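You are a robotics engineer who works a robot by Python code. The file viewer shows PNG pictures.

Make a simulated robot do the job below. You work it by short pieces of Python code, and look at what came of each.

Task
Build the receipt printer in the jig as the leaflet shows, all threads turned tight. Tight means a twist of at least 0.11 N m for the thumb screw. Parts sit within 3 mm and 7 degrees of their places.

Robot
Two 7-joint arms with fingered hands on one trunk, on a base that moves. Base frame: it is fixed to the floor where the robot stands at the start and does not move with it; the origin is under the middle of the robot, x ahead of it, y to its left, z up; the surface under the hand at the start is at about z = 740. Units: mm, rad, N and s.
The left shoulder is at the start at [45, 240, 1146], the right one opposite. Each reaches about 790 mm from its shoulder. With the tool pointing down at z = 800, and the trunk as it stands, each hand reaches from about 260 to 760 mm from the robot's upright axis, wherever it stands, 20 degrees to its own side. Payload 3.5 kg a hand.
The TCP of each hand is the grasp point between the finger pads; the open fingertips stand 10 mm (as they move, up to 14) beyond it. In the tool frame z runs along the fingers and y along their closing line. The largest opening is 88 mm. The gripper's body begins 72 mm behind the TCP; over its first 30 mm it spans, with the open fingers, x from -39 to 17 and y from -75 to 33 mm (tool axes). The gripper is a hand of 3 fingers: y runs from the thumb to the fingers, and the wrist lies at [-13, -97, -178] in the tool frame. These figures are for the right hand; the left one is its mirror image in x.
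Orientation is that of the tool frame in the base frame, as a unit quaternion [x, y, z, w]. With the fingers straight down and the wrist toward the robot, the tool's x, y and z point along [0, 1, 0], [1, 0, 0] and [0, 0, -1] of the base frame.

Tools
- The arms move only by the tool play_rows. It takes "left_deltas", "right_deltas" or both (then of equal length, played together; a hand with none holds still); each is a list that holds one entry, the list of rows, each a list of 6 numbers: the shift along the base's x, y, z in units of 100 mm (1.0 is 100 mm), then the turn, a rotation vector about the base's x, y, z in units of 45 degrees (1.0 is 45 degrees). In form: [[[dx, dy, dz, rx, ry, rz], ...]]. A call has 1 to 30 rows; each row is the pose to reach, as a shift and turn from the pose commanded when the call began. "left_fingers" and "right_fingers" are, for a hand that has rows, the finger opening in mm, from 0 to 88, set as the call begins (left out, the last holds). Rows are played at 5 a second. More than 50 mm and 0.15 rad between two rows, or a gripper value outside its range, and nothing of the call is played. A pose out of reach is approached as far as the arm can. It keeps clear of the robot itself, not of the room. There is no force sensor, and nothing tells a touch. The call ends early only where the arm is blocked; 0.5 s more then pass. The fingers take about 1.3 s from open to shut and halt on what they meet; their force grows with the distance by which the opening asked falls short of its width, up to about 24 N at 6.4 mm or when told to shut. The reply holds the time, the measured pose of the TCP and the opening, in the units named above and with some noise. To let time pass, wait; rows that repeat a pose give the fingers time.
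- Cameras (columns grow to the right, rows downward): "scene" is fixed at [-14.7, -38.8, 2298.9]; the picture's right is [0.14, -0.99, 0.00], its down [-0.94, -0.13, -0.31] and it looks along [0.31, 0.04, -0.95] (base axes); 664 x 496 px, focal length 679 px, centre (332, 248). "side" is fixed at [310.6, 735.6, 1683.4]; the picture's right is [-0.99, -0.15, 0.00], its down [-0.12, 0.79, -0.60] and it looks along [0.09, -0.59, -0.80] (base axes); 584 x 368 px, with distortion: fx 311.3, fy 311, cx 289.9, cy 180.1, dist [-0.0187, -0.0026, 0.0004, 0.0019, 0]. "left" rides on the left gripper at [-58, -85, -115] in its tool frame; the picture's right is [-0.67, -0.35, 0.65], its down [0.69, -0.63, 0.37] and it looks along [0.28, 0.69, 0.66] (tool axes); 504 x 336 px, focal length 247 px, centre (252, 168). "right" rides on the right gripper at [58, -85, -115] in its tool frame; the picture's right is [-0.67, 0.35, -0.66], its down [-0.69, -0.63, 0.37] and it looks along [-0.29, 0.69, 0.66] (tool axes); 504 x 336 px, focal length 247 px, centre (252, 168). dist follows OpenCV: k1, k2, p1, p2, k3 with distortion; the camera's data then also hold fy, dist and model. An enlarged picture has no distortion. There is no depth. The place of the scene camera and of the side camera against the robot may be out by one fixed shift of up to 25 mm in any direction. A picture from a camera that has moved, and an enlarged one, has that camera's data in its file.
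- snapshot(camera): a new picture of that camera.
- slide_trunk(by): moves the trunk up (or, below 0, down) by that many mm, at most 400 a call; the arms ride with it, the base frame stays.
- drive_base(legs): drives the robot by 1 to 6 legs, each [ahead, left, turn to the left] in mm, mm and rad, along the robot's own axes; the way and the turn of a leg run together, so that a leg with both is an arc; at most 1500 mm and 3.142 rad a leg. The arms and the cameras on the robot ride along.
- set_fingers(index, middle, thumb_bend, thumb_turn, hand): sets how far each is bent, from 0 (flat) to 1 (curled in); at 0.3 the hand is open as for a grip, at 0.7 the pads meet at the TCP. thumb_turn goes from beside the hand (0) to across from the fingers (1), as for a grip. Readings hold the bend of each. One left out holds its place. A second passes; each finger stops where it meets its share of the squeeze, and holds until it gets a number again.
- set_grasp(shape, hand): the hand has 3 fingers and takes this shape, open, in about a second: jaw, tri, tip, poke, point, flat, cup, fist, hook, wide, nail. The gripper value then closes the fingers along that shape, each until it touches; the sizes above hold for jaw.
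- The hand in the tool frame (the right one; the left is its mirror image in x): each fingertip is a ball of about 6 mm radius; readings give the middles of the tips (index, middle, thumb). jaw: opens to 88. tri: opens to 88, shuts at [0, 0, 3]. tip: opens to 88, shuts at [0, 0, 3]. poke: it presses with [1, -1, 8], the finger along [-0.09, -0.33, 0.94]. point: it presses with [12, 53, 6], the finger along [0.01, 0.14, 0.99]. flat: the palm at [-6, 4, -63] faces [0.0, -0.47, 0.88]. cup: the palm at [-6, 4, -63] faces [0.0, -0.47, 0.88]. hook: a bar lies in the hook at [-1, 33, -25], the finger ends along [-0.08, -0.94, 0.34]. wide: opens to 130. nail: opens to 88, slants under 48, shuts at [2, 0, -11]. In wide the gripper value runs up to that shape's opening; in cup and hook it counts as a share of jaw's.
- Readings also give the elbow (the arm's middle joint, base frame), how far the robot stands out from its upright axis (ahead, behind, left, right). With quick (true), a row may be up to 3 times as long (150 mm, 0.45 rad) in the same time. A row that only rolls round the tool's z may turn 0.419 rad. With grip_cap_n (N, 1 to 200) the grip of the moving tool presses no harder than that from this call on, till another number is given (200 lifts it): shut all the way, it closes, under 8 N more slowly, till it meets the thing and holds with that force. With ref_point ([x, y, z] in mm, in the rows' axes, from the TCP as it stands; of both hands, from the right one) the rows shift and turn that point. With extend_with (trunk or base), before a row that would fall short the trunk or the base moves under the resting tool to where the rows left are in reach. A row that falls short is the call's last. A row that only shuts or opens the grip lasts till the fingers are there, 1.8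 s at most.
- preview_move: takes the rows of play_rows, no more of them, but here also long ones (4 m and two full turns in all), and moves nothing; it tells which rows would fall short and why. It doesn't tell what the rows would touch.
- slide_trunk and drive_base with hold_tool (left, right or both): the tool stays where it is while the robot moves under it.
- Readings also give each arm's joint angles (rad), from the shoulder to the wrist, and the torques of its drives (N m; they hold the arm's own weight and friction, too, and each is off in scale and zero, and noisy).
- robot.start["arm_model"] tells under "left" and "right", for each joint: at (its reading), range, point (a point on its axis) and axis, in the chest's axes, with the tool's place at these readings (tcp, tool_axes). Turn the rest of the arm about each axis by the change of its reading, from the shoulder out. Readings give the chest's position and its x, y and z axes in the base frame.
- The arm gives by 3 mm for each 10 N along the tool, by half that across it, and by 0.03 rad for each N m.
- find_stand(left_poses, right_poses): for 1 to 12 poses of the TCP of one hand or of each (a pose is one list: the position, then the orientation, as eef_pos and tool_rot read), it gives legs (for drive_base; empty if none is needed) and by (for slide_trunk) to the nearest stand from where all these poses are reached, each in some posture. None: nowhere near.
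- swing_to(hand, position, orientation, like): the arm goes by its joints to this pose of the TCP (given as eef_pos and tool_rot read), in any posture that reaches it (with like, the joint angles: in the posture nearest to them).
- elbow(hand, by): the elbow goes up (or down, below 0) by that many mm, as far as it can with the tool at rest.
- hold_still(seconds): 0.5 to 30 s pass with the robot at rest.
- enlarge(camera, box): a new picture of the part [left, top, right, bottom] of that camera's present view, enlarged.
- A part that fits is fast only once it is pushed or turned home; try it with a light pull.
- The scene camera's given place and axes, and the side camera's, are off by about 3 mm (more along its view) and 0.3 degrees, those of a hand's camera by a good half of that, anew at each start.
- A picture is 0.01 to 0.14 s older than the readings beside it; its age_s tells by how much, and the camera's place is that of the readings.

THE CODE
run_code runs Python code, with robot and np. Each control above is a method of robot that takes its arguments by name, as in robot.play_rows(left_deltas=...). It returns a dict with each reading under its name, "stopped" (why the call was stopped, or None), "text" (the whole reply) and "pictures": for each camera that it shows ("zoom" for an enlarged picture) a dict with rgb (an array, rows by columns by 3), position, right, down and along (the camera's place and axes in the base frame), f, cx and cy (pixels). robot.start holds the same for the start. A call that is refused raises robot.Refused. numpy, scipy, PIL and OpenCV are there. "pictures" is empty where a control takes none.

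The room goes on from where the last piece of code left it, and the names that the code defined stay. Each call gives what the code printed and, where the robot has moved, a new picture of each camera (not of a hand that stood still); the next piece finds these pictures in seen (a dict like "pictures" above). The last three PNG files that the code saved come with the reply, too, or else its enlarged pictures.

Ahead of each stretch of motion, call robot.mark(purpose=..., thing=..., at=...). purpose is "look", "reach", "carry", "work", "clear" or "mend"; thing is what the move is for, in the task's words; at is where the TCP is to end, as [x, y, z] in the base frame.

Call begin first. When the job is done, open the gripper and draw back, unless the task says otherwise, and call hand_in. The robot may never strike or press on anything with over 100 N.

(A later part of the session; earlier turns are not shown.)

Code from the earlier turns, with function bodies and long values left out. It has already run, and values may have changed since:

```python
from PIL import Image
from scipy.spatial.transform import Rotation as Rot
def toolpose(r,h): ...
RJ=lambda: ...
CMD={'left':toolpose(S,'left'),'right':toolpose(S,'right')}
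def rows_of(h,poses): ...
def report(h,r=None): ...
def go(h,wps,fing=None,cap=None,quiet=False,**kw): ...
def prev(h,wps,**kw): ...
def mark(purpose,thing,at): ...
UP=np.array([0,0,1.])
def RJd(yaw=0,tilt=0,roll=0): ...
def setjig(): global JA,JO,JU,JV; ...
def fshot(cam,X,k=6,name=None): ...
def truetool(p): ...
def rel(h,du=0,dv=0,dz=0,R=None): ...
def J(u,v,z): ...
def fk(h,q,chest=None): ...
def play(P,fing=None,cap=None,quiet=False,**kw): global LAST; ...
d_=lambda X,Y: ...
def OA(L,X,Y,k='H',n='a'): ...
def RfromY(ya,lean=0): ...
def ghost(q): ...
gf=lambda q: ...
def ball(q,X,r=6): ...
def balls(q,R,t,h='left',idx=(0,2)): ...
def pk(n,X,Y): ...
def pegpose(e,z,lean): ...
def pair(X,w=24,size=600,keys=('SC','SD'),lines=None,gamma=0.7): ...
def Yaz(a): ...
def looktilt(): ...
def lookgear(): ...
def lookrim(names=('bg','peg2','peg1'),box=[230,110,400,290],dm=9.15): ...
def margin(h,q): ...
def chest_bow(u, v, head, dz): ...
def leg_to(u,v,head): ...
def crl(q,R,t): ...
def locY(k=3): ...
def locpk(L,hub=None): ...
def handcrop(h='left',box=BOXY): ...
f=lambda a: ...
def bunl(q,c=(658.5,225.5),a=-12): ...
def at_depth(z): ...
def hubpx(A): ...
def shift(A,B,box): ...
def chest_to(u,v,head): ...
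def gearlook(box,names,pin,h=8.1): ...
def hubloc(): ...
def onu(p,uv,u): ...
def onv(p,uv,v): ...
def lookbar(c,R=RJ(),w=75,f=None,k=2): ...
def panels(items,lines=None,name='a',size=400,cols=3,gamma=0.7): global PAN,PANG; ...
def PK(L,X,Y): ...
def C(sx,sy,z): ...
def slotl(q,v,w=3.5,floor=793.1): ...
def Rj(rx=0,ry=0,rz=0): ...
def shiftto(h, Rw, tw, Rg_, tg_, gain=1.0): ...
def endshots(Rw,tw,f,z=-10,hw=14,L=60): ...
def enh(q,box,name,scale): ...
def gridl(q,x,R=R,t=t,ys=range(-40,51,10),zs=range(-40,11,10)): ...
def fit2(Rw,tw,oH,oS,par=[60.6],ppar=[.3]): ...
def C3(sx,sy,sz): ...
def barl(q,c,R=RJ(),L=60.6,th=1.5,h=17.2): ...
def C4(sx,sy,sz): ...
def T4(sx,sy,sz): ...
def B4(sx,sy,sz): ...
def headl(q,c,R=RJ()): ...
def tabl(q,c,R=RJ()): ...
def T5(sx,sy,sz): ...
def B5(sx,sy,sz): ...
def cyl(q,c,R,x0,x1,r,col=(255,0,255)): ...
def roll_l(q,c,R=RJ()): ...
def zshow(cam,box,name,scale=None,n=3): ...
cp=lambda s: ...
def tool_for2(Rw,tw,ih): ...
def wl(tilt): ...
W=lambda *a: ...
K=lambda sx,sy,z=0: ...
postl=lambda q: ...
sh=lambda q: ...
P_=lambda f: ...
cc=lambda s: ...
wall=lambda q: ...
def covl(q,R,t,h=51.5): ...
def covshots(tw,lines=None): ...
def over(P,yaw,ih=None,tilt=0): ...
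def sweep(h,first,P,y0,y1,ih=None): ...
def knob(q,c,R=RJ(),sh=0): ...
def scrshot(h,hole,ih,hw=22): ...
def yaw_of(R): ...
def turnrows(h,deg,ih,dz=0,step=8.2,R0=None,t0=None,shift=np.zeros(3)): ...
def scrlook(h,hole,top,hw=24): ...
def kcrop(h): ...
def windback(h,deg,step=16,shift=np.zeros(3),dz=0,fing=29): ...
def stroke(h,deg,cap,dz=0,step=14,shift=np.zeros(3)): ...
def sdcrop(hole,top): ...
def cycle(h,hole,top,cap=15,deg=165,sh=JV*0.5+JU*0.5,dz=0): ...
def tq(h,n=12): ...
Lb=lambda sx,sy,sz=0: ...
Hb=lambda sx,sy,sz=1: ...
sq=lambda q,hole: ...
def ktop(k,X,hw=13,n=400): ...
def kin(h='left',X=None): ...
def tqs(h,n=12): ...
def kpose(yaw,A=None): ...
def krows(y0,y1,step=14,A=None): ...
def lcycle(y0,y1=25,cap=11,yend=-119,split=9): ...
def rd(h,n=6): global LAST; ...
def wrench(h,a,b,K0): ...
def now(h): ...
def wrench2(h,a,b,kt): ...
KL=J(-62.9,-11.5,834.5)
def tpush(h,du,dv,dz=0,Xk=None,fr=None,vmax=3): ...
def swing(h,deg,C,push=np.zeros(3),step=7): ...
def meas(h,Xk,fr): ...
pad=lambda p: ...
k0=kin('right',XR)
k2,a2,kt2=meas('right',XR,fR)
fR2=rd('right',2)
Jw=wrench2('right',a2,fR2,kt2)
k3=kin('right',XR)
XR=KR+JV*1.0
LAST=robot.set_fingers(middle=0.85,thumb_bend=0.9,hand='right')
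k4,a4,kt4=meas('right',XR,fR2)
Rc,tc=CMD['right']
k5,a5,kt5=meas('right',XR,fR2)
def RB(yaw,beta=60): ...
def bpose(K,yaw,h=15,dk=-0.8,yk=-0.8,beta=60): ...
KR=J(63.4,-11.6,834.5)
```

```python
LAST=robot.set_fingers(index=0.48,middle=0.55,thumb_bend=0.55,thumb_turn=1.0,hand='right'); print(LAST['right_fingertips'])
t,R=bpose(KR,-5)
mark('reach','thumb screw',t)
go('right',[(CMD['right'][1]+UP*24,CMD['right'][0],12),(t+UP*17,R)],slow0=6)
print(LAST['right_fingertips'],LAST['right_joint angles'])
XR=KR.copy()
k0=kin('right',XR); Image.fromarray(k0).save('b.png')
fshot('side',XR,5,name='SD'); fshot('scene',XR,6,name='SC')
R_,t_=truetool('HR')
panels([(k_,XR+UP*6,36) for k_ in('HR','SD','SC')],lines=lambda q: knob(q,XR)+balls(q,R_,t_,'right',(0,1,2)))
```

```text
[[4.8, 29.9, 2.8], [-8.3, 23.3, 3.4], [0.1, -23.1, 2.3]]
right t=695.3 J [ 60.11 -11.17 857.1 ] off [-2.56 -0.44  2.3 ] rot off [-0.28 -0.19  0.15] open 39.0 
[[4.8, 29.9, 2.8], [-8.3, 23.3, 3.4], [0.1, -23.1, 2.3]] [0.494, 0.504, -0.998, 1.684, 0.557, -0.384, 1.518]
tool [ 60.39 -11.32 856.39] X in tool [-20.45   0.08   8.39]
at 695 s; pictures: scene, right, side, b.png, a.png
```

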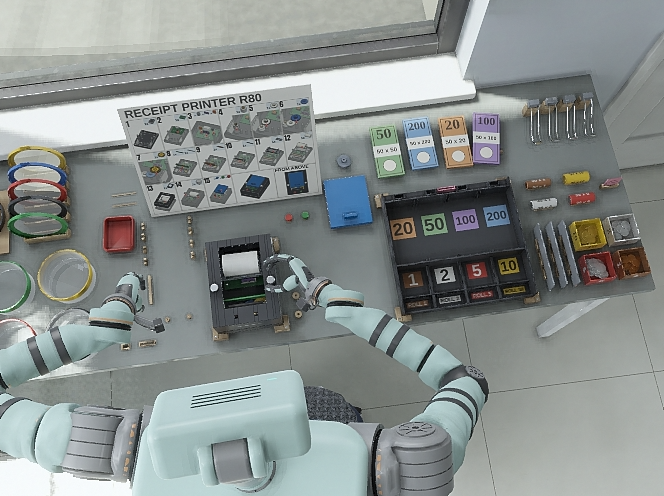

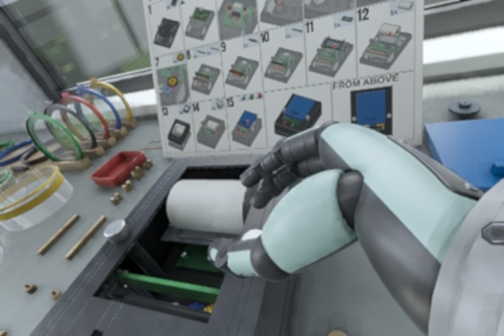

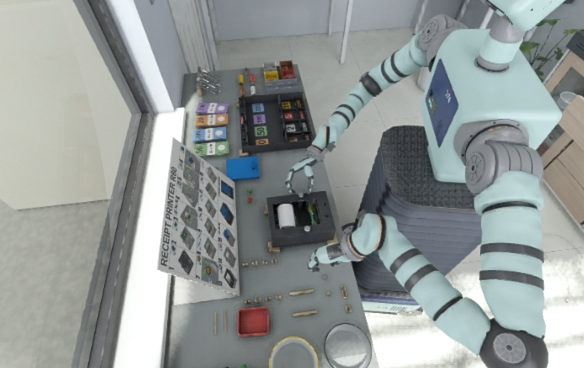

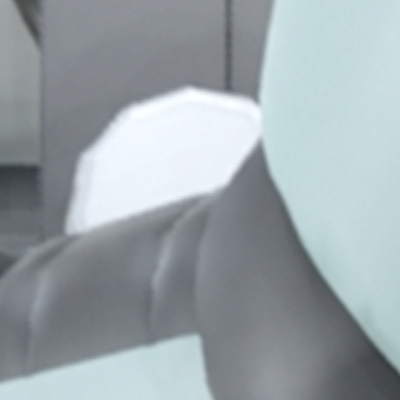

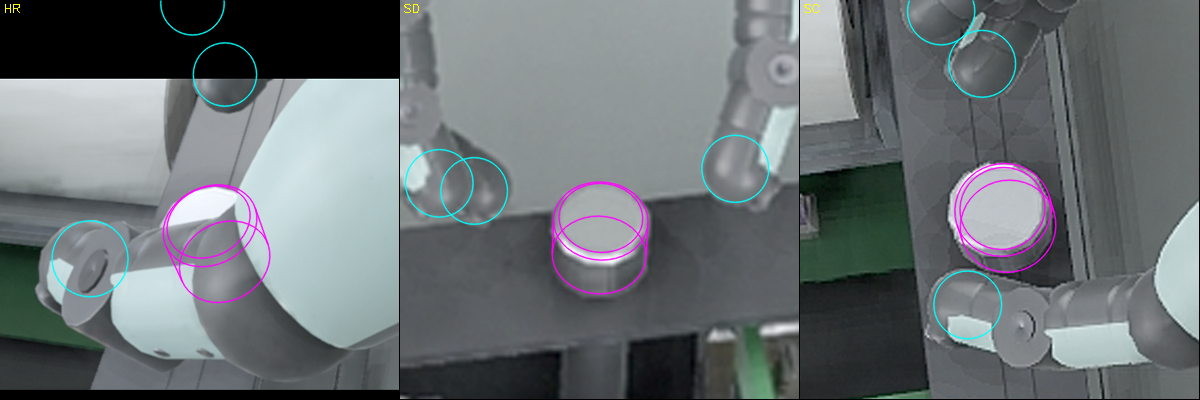

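```python
def RB(yaw,beta=60,gam=10):
    R0=RJd(yaw); R1=Rot.from_rotvec(R0[:,1]*np.radians(beta)).as_matrix()@R0
    Q=Rot.from_rotvec(R0[:,0]*np.radians(gam)).as_matrix()
    if (Q@R1)[2,1]<0: Q=Q.T
    return Q@R1
def bpose(K,yaw,h=12.3,dk=0.,yk=-0.8,beta=60,gam=10):
    R0=RJd(yaw); t=K-R0[:,0]*dk-R0[:,1]*yk; t[2]=822.8+h; return (t,RB(yaw,beta,gam))
KR=J(63.1,-11.6,834.5); XR=KR.copy()
t,R=bpose(KR,-5); offB=RJ()@np.array([-2.2,-0.5,1.8])
print((RJ().T@R).round(2))
go('right',[(t-offB+UP*8,R,4),(t-offB,R)],vmax=7,slow=5,vslow=3)
def bshow(h,XR,k='HR'):
    kk=kin(h,XR); fshot('side',XR,6,name='SD'); fshot('scene',XR,6,name='SC')
    R_,t_=truetool(k)
    for i,nm in enumerate(('index','middle','thumb')):
        p=t_+R_@np.array(LAST[h+'_fingertips'][i]); d=RJ().T@(p-XR); print(nm,'rel knob',d[:2].round(1),'h',round(p[2]-822.8,1),end='; ')
    print()
    panels([(k_,XR-UP*3,30) for k_ in(k,'SD','SC')],lines=lambda q: knob(q,XR)+balls(q,R_,t_,h,(0,1,2)))
    return kk
fB=rd('right',2)
k0=bshow('right',XR); Image.fromarray(k0).save('b.png')
```

```text
[[-0.51  0.09 -0.86]
 [-0.11  0.98  0.16]
 [ 0.85  0.17 -0.49]]
right t=697.2 J [ 63.81  -9.98 836.4 ] off [-1.56  0.33  3.1 ] rot off [ 0.05 -0.27  0.14] open 39.0 
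tq [7.76, 0.585, 4.485, 5.48, -0.1, 0.155, -0.06] sd [0.02, 0.005, 0.035, 0.0, 0.01, 0.005, 0.0] clock 697.7 698.2
tips [[4.8, 29.9, 2.8], [-8.3, 23.3, 3.4], [0.1, -23.1, 2.3]] 0.0
[-0.06 -0.06] [0.48, 0.55, 0.54, 1.0]
tool [ 64.1  -10.58 835.87] X in tool [-0.54 -1.32  1.37]
index rel knob [-1.4 30.3] h 21.0; middle rel knob [ 4.3 25.3] h 8.4; thumb rel knob [ -2.9 -21.3] h 8.0;
at 698 s; pictures: scene, right, side, a.png, b.png
```

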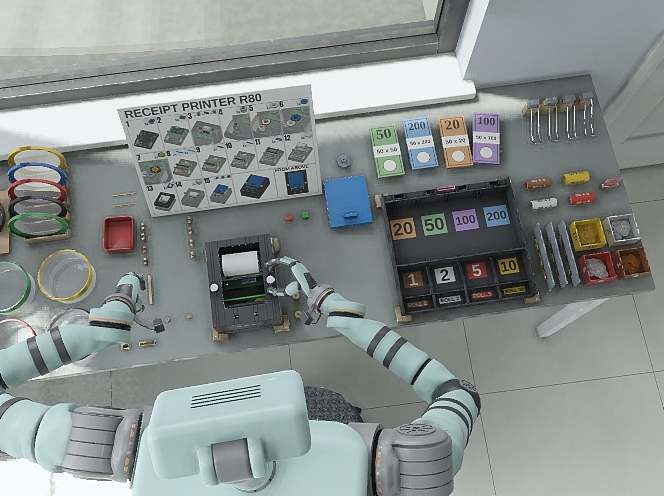

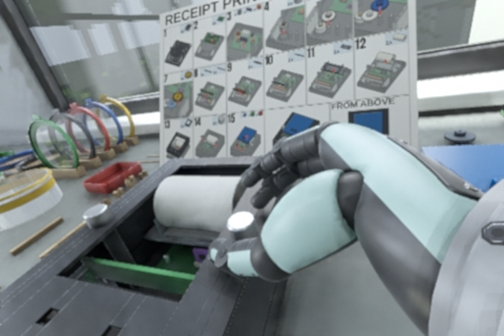

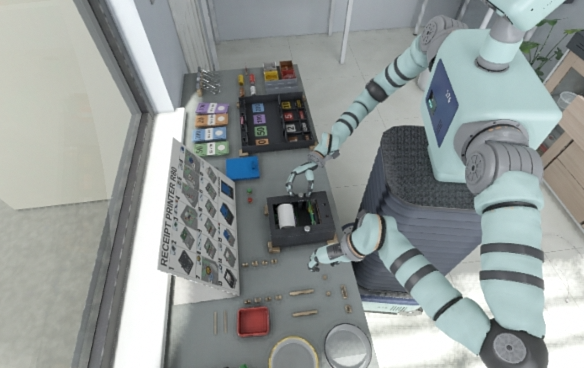

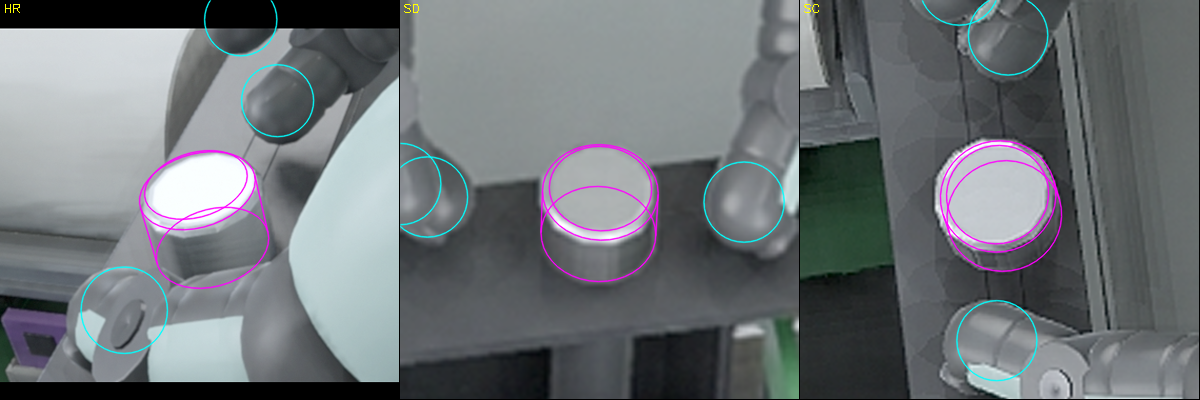

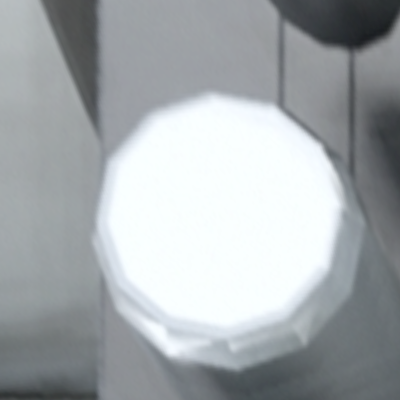

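```python
mark('work','thumb screw',CMD['right'][1])
LAST=robot.set_fingers(middle=0.85,thumb_bend=0.85,hand='right'); print(LAST['right_fingertips'])
def wrench3(h,a,b,K):
    R_,t_,ax,pt=fk(h,a[2]); Rt,tt=toolpose(LAST,h); Kf=t_+R_@(Rt.T@(K-tt))
    Jw=np.hstack([np.cross(ax,Kf-pt)/1000,ax])@np.kron(np.eye(2),RJ())
    d=a[0]-b[0]; s=np.array([.3,.2,.3,.15,.04,.04,.02])+0.05*np.abs(d)
    A=np.vstack([Jw/s[:,None],np.diag([1/50,1/50,1/50,1/.06,1/.06,1/2])]); y=np.r_[d/s,np.zeros(6)]
    x=np.linalg.lstsq(A,y,rcond=None)[0]; sd=np.sqrt(np.diag(np.linalg.inv(A.T@A)))
    print('J-frame F',x[:3].round(1),'T',x[3:].round(3),'sd',sd[5].round(3),'res',(Jw@x-d).round(2).tolist()); return x
b1=now('right'); wrench3('right',b1,fB,XR-UP*3)
k1=bshow('right',XR); Image.fromarray(np.hstack([k0,k1])).save('b.png')
```

```text
[[4.8, 29.9, 2.8], [-8.4, 12.9, -0.3], [0.8, -10.5, 2.1]]
J-frame F [0.1 8.2 2.3] T [ 0.02 -0.04 -0.13] sd 0.191 res [0.8, 0.12, -1.7, -0.1, 0.0, 0.03, 0.01]
tool [ 62.37 -12.73 834.21] X in tool [-0.25  1.22 -0.59]
index rel knob [-3.1 28.1] h 19.3; middle rel knob [ 4.9 12.4] h 6.7; thumb rel knob [ -3.8 -11.2] h 9.2;
at 699 s; pictures: scene, right, side, a.png, b.png
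```

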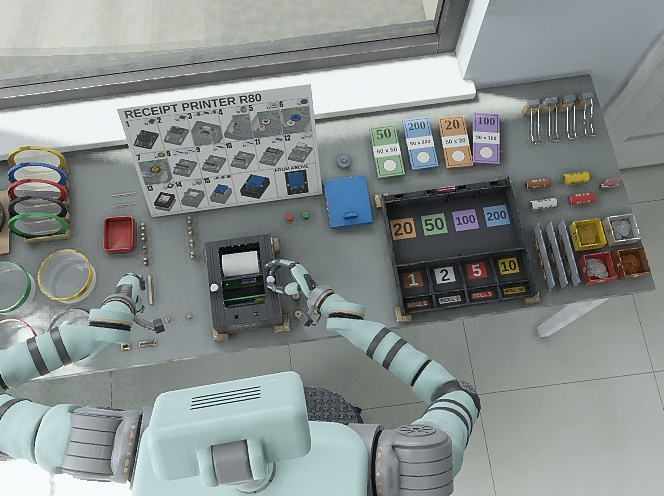

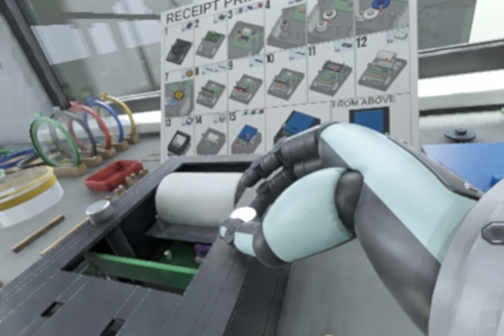

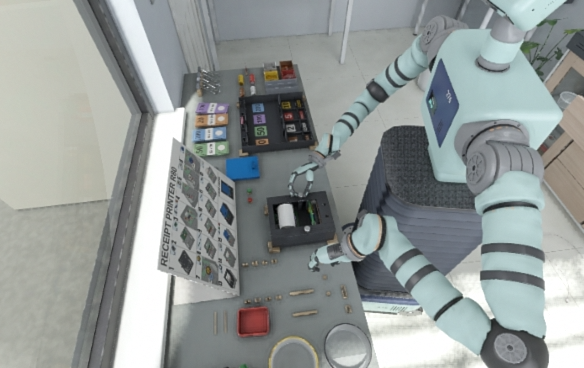

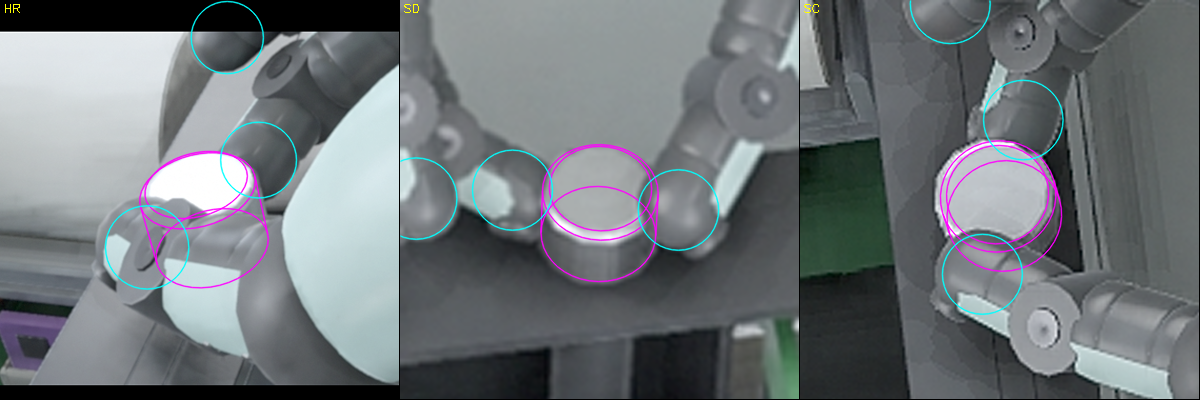

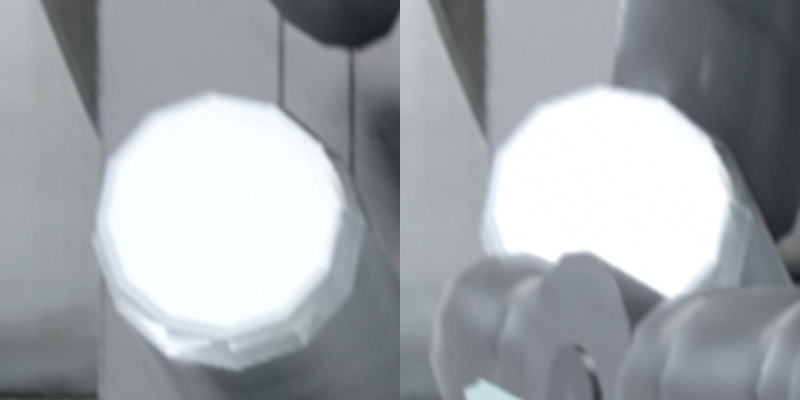

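```python
C=XR-offB; d=RJd(-17)[:,0]
swing('right',-25,C,push=d*1.5-UP*0.5,step=7)
b2=now('right'); print(LAST['right_fingertips'],LAST['right_joint torques'])
k2=bshow('right',XR); Image.fromarray(np.hstack([k0,k1,k2])).save('b.png')
```

```text
right t=700.8 J [ 61.08 -13.54 834.5 ] off [-3.19 -3.58  1.7 ] rot off [-0.34 -0.32  0.17] open 24.2 
[[4.8, 29.9, 2.8], [-8.8, 14.7, 2.0], [-1.6, -8.4, 0.5]] [6.43, -3.05, 3.94, 7.46, -0.64, 0.24, 0.0]
tool [ 61.67 -14.15 835.23] X in tool [-1.04  2.76  0.64]
index rel knob [ 8.7 25. ] h 20.2; middle rel knob [8.9 9.9] h 6.5; thumb rel knob [-5.1 -9.7] h 9.4;
at 701 s; pictures: scene, right, side, a.png, b.png
```

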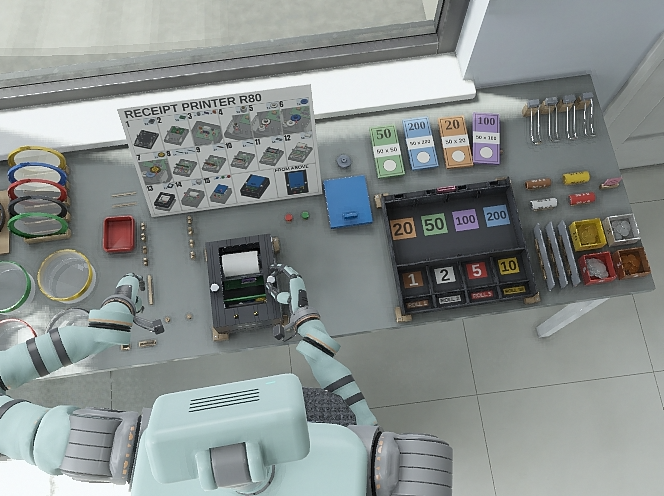

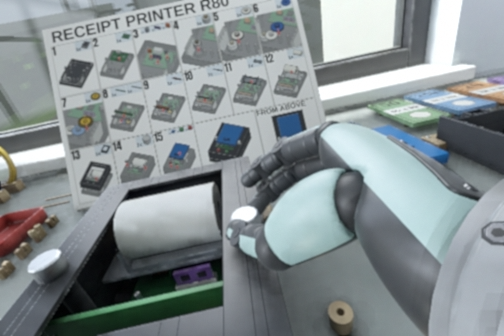

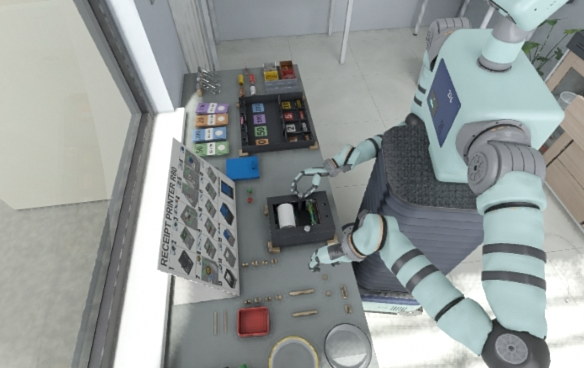

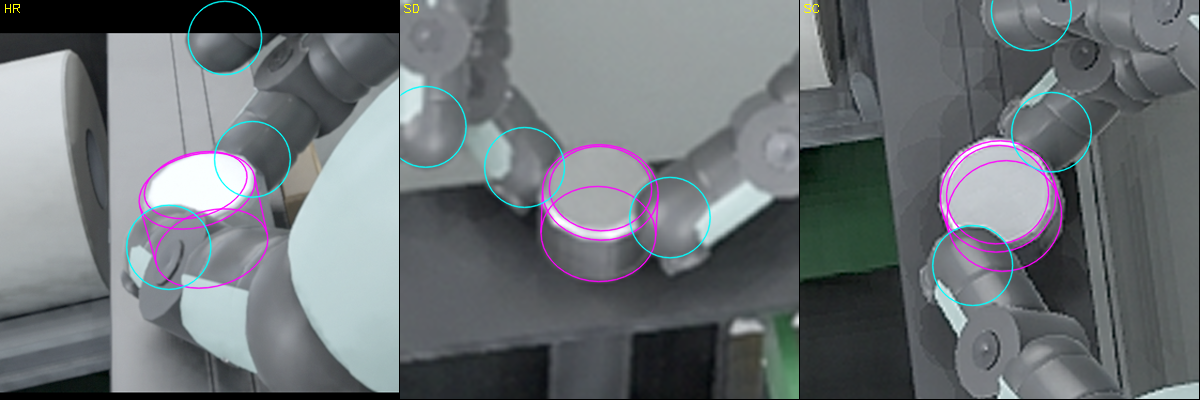

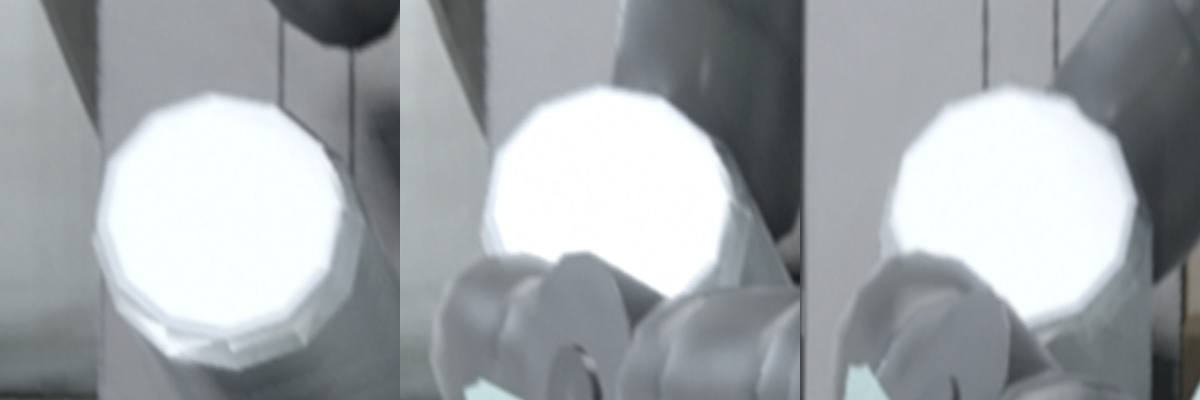

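```python
d=RJd(-30)[:,0]; Rc,tc=CMD['right']
go('right',[(tc+d*4-UP*0.5,Rc)],vmax=4)
b3=now('right'); print(LAST['right_fingertips'],LAST['right_joint torques']); wrench3('right',b3,b2,XR-UP*3)
k3=bshow('right',XR); Image.fromarray(np.hstack([k0,k2,k3])).save('b.png')
```

```text
right t=701.8 J [ 60.34 -14.26 834.5 ] off [-0.46 -6.3   2.2 ] rot off [-0.3  -0.14  0.12] open 23.9 
[[4.8, 29.9, 2.8], [-7.9, 16.0, 2.2], [-1.6, -8.4, 0.5]] [7.58, -3.3, 2.78, 6.16, -0.57, 0.19, -0.06]
J-frame F [-2.9  4.9 -3.2] T [0.01 0.07 0.36] sd 0.157 res [-0.47, -0.37, 0.43, 0.28, 0.02, -0.03, -0.01]
tool [ 60.53 -14.04 835.11] X in tool [-1.53  3.24 -0.29]
index rel knob [ 7.7 25.1] h 20.1; middle rel knob [ 7.8 11.4] h 7.2; thumb rel knob [-6.2 -9.6] h 9.3;
at 702 s; pictures: scene, side, a.png, b.png
```

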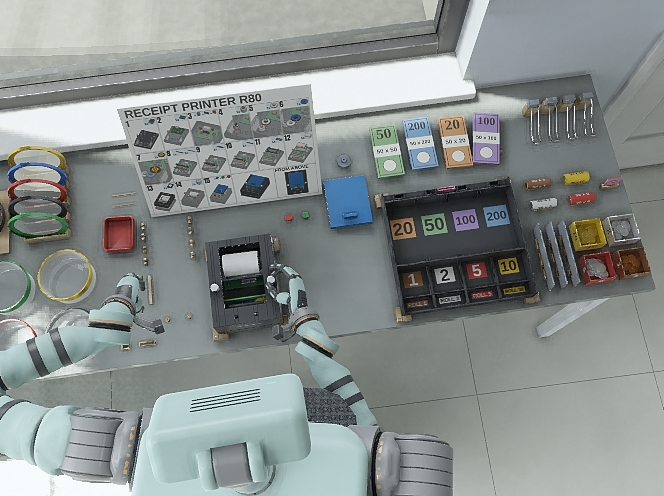

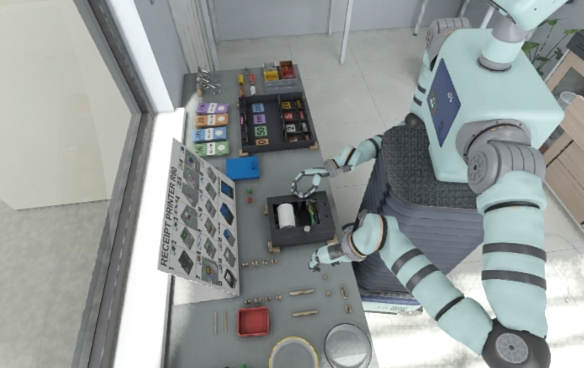

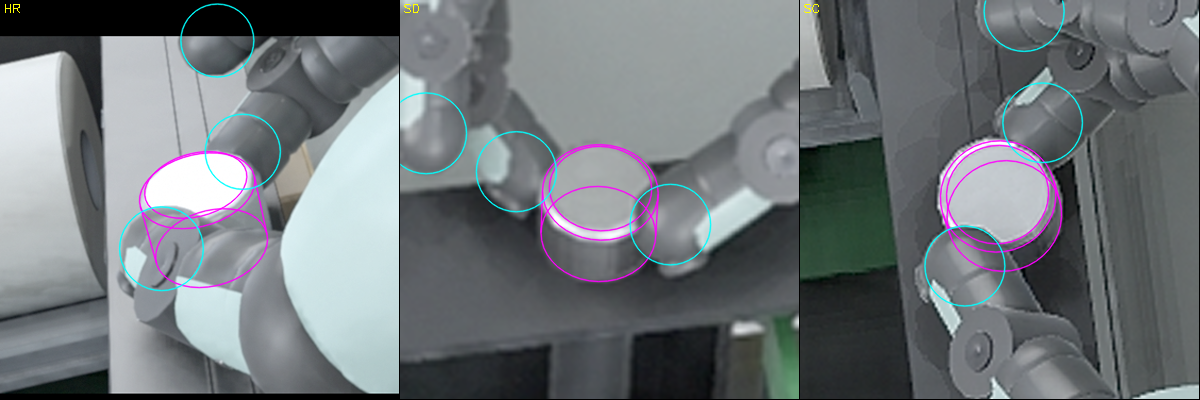

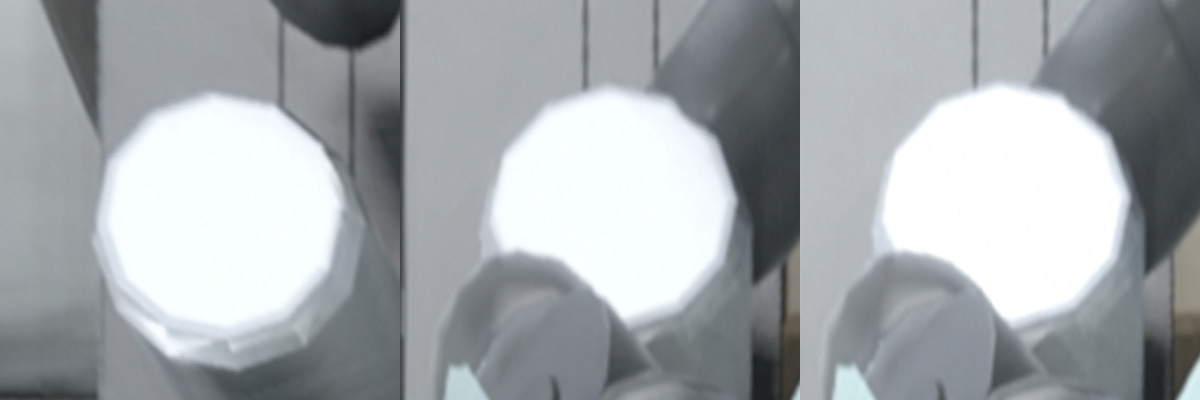

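```python
C=XR-RJ()@np.array([-1.4,-0.2,0]); d=RJd(-40)[:,0]
swing('right',-18,C,push=d*1.0,step=7)
b4=now('right'); print(LAST['right_fingertips'],LAST['right_joint torques'])
k4=bshow('right',XR); Image.fromarray(np.hstack([k0,k3,k4])).save('b.png')
```

```text
right t=703.7 J [ 58.2  -13.73 834.3 ] off [-3.07 -7.38  2.  ] rot off [-0.02 -0.14  0.5 ] open 23.7 
[[4.8, 29.9, 2.8], [-7.9, 16.0, 2.2], [-3.8, -6.7, -1.3]] [7.38, -2.1, 6.66, 5.95, -1.01, -0.74, -0.04]
tool [ 58.27 -12.73 834.68] X in tool [-2.02  4.23 -1.64]
index rel knob [13.3 22. ] h 19.8; middle rel knob [9.2 8.9] h 6.8; thumb rel knob [-7.3 -7.5] h 8.1;
at 704 s; pictures: scene, right, side, a.png, b.png
```

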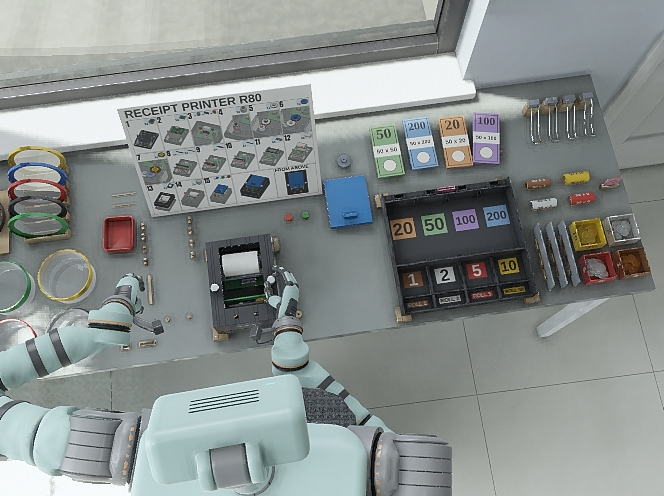

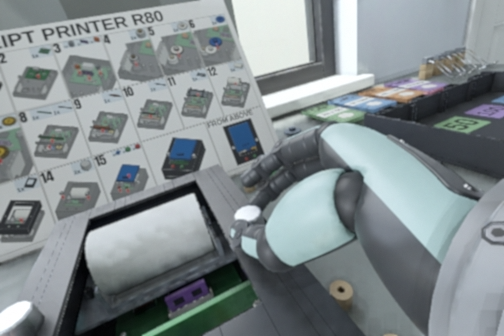

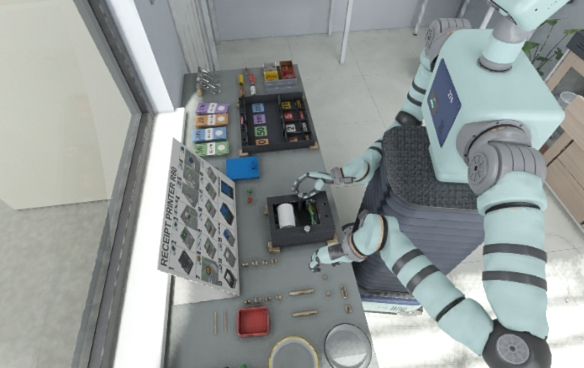

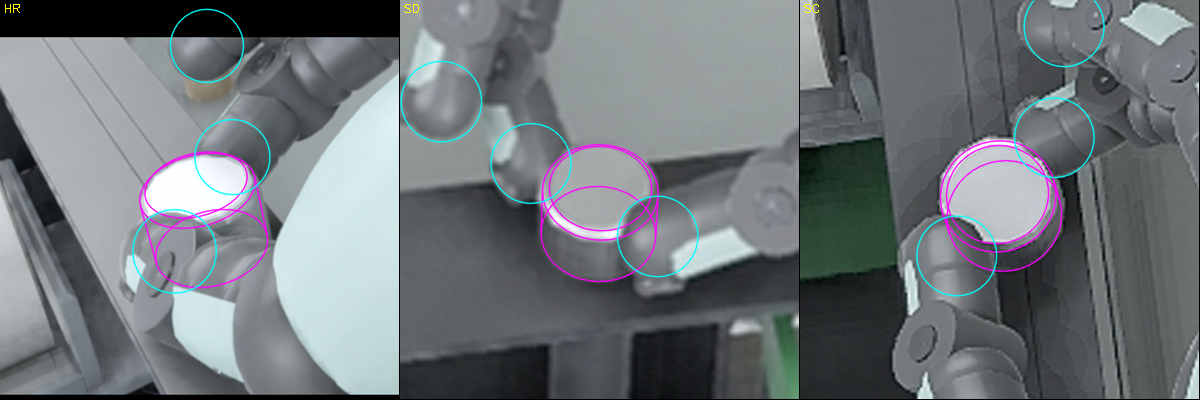

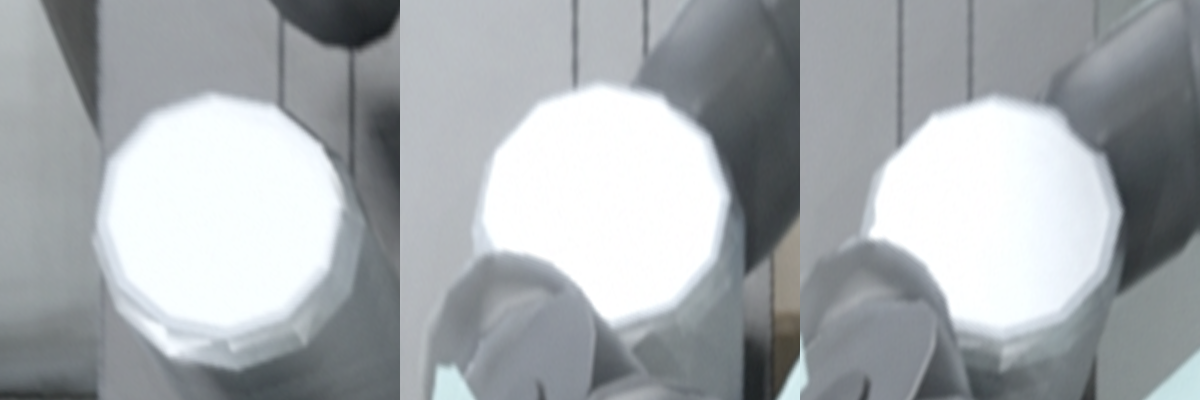

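```python
d=RJd(-53)[:,0]; Rc,tc=CMD['right']
rows=turnrows('right',-11,Rc.T@(C-tc),0,6,shift=d*2.5)
r=robot.preview_move(right_deltas=[rows_of('right',rows)]); print(r['text'][:200])
if r['text'].startswith('every row'):
    play({'right':rows})
    b5=now('right'); L5=LAST; print(LAST['right_fingertips'],LAST['right_joint torques'])
    k5=bshow('right',XR); Image.fromarray(np.hstack([k0,k4,k5])).save('b.png')
```

```text
every row is in reach
right fingertips at the last pose, as now bent (base frame): [[409.0, 145.0, 842.0], [395.0, 147.0, 829.0], [377.0, 163.0, 830.0]]
right t=704.6 J [ 56.98 -12.22 835.3 ] off [-3.81 -8.39  3.  ] rot off [-0.4   0.23  0.43] open 23.6 
[[4.8, 29.9, 2.8], [-8.9, 16.9, 1.7], [-5.2, -6.6, -0.6]] [8.13, -3.19, 6.17, 6.21, -1.23, -0.65, 0.02]
tool [ 56.96 -11.61 835.75] X in tool [-3.43  4.96 -1.7 ]
index rel knob [16.1 19.3] h 20.7; middle rel knob [10.9  6.9] h 7.4; thumb rel knob [-9.4 -5.7] h 7.7;
at 705 s; pictures: scene, right, side, a.png, b.png
```

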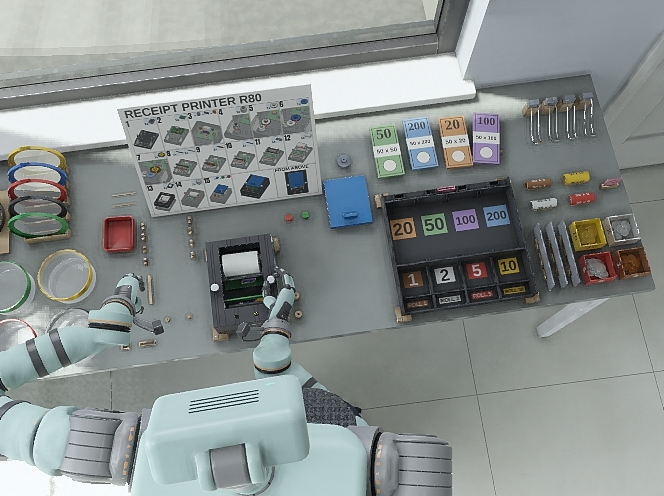

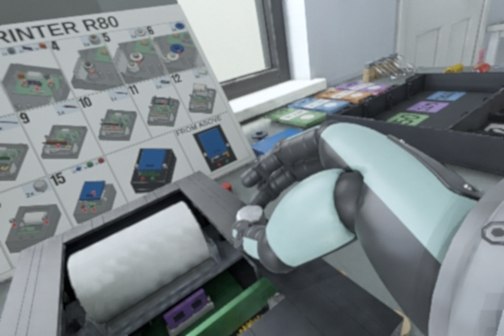

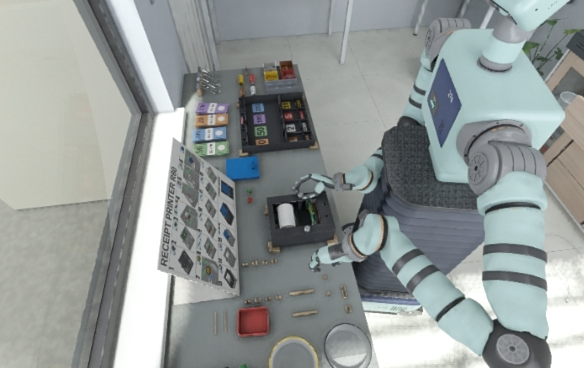

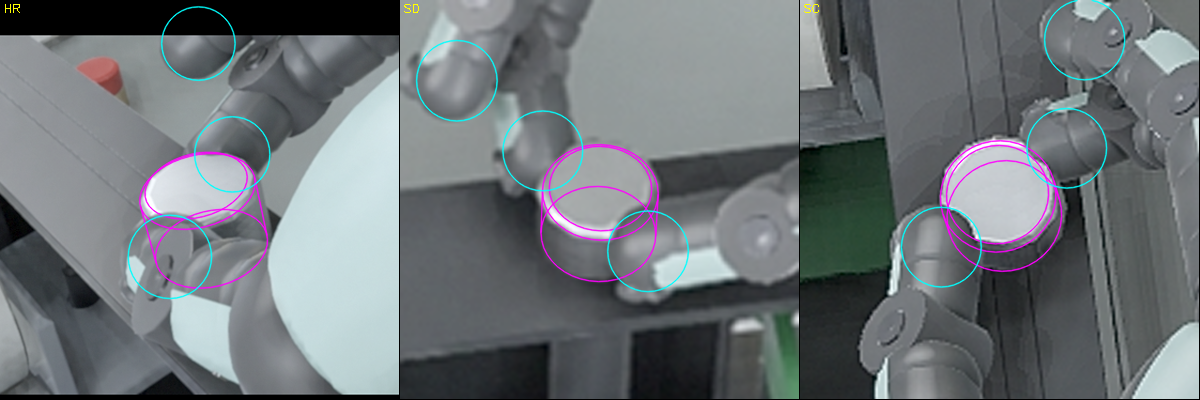

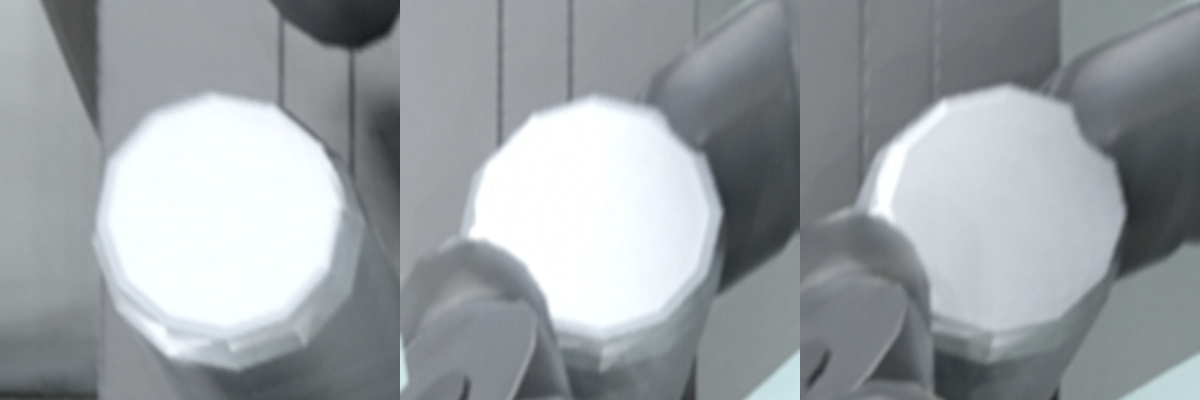

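```python
LAST=robot.set_fingers(middle=0.55,thumb_bend=0.52,hand='right'); print(LAST['right_fingertips'])
fB2=rd('right',2); Lf=LAST
LAST=L5; x=wrench3('right',b5,fB2,XR-UP*3); LAST=Lf
R0=RJ().T@RJd(-59); print('along d',x[:3]@R0[:,0],'along y',x[:3]@R0[:,1])
report('right')
k6=bshow('right',XR); Image.fromarray(np.hstack([k0,k5,k6])).save('b.png')
```

```text
[[4.8, 29.9, 2.8], [-7.6, 23.5, 3.9], [-0.2, -26.8, 2.1]]
tq [4.54, -3.48, -0.145, 6.125, -0.62, -0.195, -0.075] sd [0.08, 0.12, 0.065, 0.035, 0.03, 0.005, 0.015] clock 706.3 706.8
tips [[4.8, 29.9, 2.8], [-7.6, 23.5, 3.9], [-0.2, -26.8, 2.1]] 0.0
[-0.09 -0.06] [0.48, 0.55, 0.51, 1.0]
J-frame F [ 3.  17.3 -2.4] T [-0.   -0.05 -0.24] sd 0.132 res [0.94, 0.27, -1.61, 0.06, 0.05, -0.01, 0.01]
along d 13.27941034592002 along y 11.459241769156414
right t=706.8 J [ 58.99  -4.78 833.8 ] off [-1.8  -0.95  1.5 ] rot off [-0.35 -0.07  0.27] open 41.9 
tool [ 58.57  -4.66 833.86] X in tool [-3.67  0.37 -7.45]
index rel knob [17.7 26.1] h 18.8; middle rel knob [16.7 19.3] h 6.7; thumb rel knob [-27.8  -5.2] h 5.3;
at 707 s; pictures: scene, right, side, a.png, b.png
```

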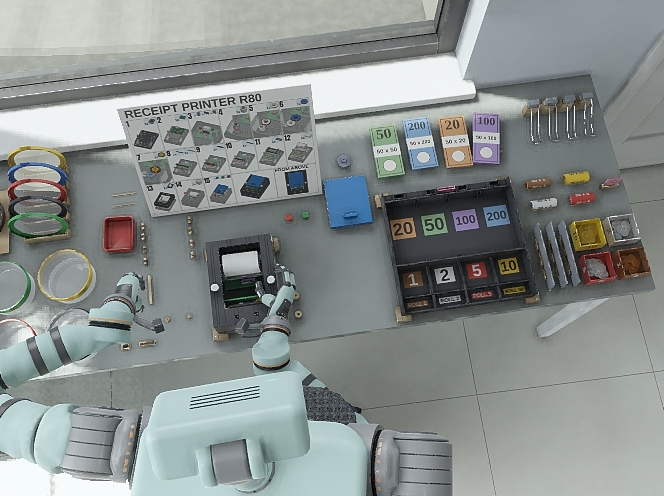

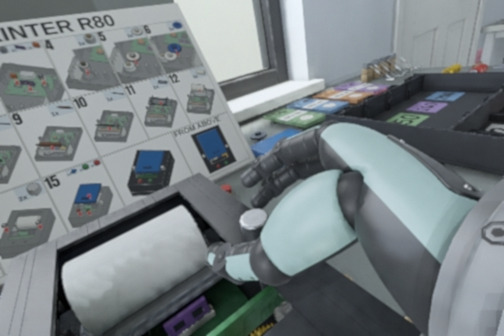

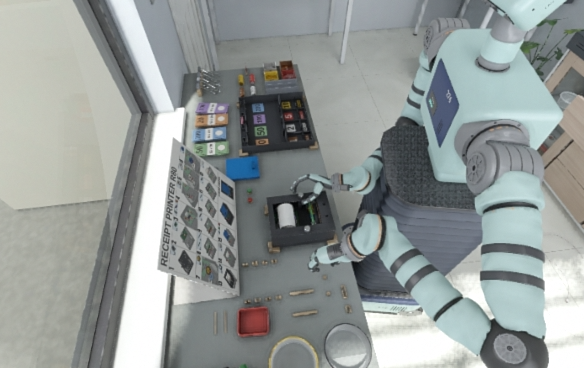

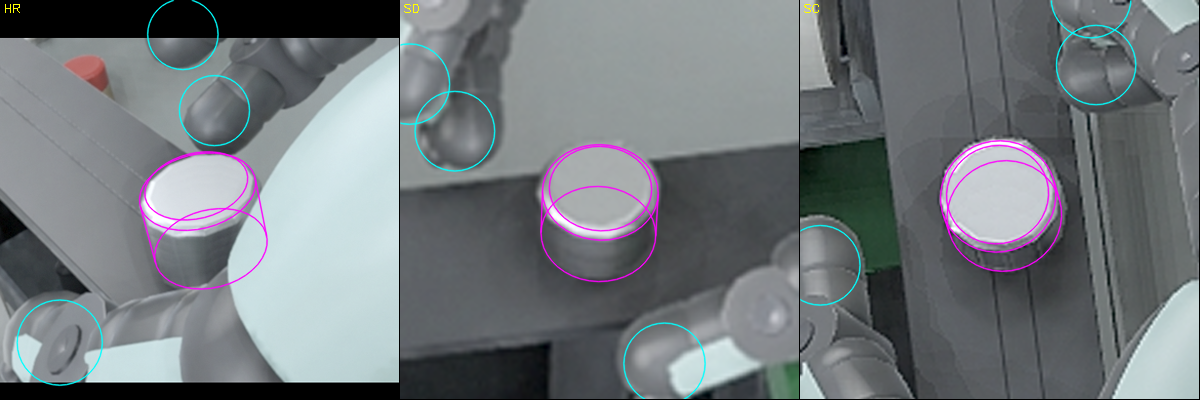

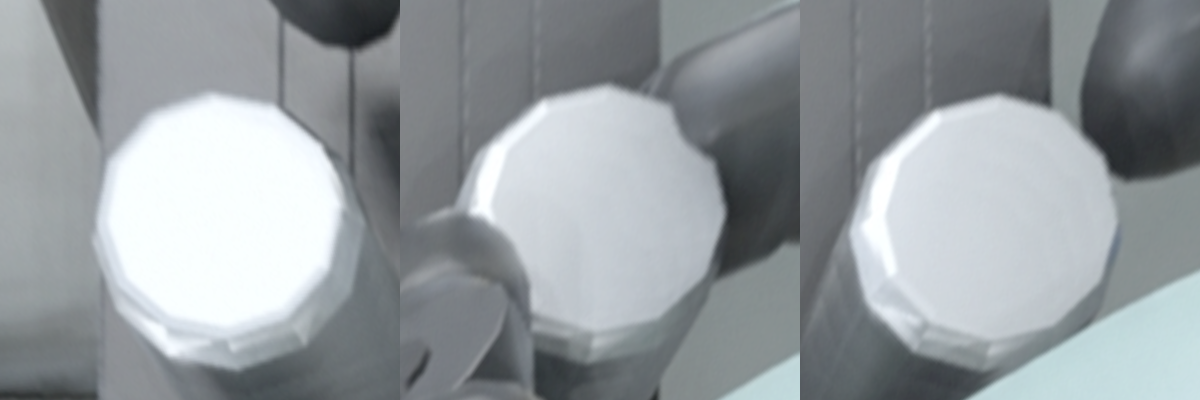

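```python
KL=J(-62.9,-11.5,834.5)
t,R=bpose(KL,28,beta=54,gam=9)
wps=[(CMD['right'][1]+UP*22,CMD['right'][0],10),(t+UP*19-offB,R)]
r=prev('right',wps+[(t-offB,R),bpose(KL,-10,beta=54,gam=9),bpose(KL,-45,beta=54,gam=9)])
if r['text'].startswith('every row'):
    mark('reach','thumb screw',t)
    go('right',wps,slow0=6)
    XL=KL.copy()
    k0=bshow('right',XL); print(LAST['right_fingertips'])
```

```text
24 rows: every row is in reach
right fingertips at the last pose, as now bent (base frame): [[370.0, 267.0, 843.0], [362.0, 262.0, 831.0], [320.0, 290.0, 831.0]]
right t=710.1 J [-63.13  -9.79 853.7 ] off [-2.06  0.5   1.4 ] rot off [ 0.12 -0.32 -0.1 ] open 41.8 
tool [-62.94 -10.22 854.29] X in tool [-15.26  -4.24  11.93]
index rel knob [-18.2  24.7] h 38.4; middle rel knob [-10.3  23.6] h 26.8; thumb rel knob [ 10.9 -22.6] h 25.9; 
[[4.8, 29.9, 2.8], [-7.6, 23.5, 3.9], [-0.2, -26.8, 2.1]]
at 710 s; pictures: scene, right, side, a.png
```

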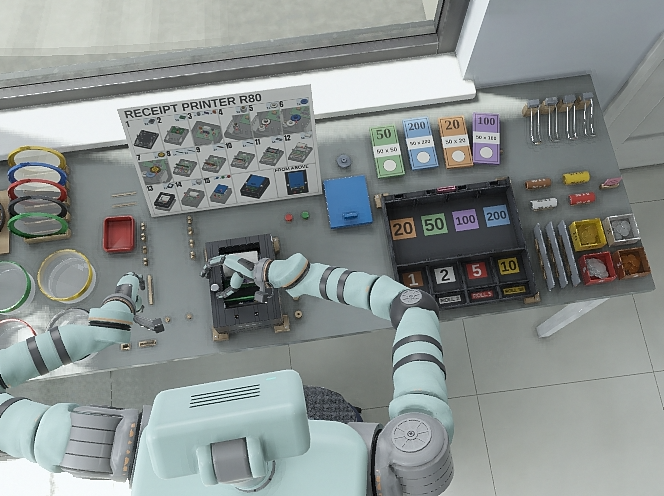

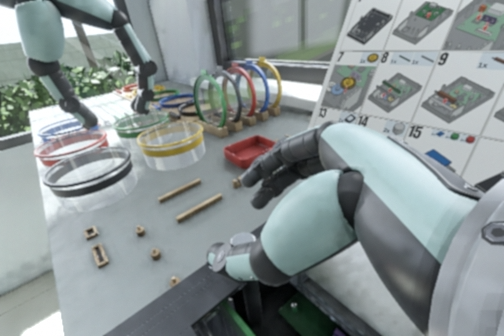

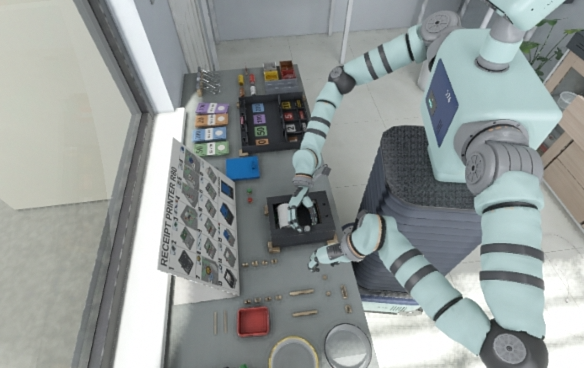

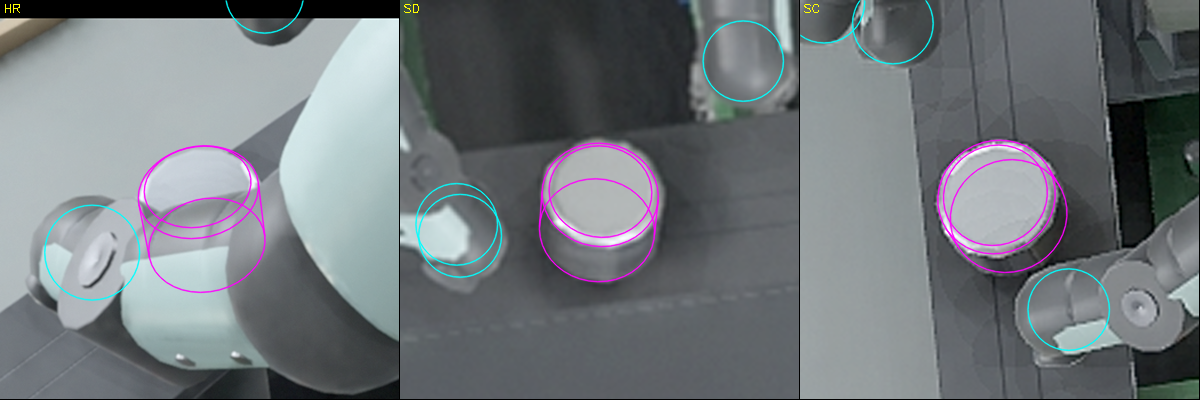

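```python
go('right',[rel('right',0,-0.5,-18.8)],vmax=8,slow=5,vslow=3)
XL=J(-62.7,-11.8,834.5)
fL=now('right'); k0=bshow('right',XL)
R_,t_=truetool('HR'); hT=(t_+R_@np.array(LAST['right_fingertips'][2]))[2]-822.8
if hT<8.2:
    mark('work','thumb screw',CMD['right'][1])
    LAST=robot.set_fingers(middle=0.85,thumb_bend=0.85,hand='right'); print(LAST['right_fingertips'])
    wrench3('right',now('right'),fL,XL-UP*3)
    k1=bshow('right',XL); Image.fromarray(np.hstack([k0,k1])).save('b.png')
```

```text
right t=711.8 J [-62.07 -10.42 834.8 ] off [-0.99  0.37  1.3 ] rot off [ 0.14 -0.14 -0.02] open 41.9 
tool [-62.1   -9.82 835.18] X in tool [ 0.51 -1.56  1.44]
index rel knob [-17.6  25.4] h 19.2; middle rel knob [-9.7 24.3] h 7.7; thumb rel knob [ 11. -21.] h 7.7; 
[[4.8, 29.9, 2.8], [-9.2, 7.9, -1.2], [0.0, -16.9, 4.1]]
J-frame F [ 1.  -4.8 -0.7] T [ 0.01 -0.03  0.09] sd 0.127 res [-0.31, -0.09, 0.1, -0.3, 0.05, 0.04, -0.01]
tool [-62.29  -7.62 834.86] X in tool [ 1.52 -3.52  1.75]
index rel knob [-17.7  27.6] h 18.8; middle rel knob [ 2. 15.] h 6.6; thumb rel knob [  5.1 -11.8] h 7.1;
at 713 s; pictures: scene, right, side, a.png, b.png
```

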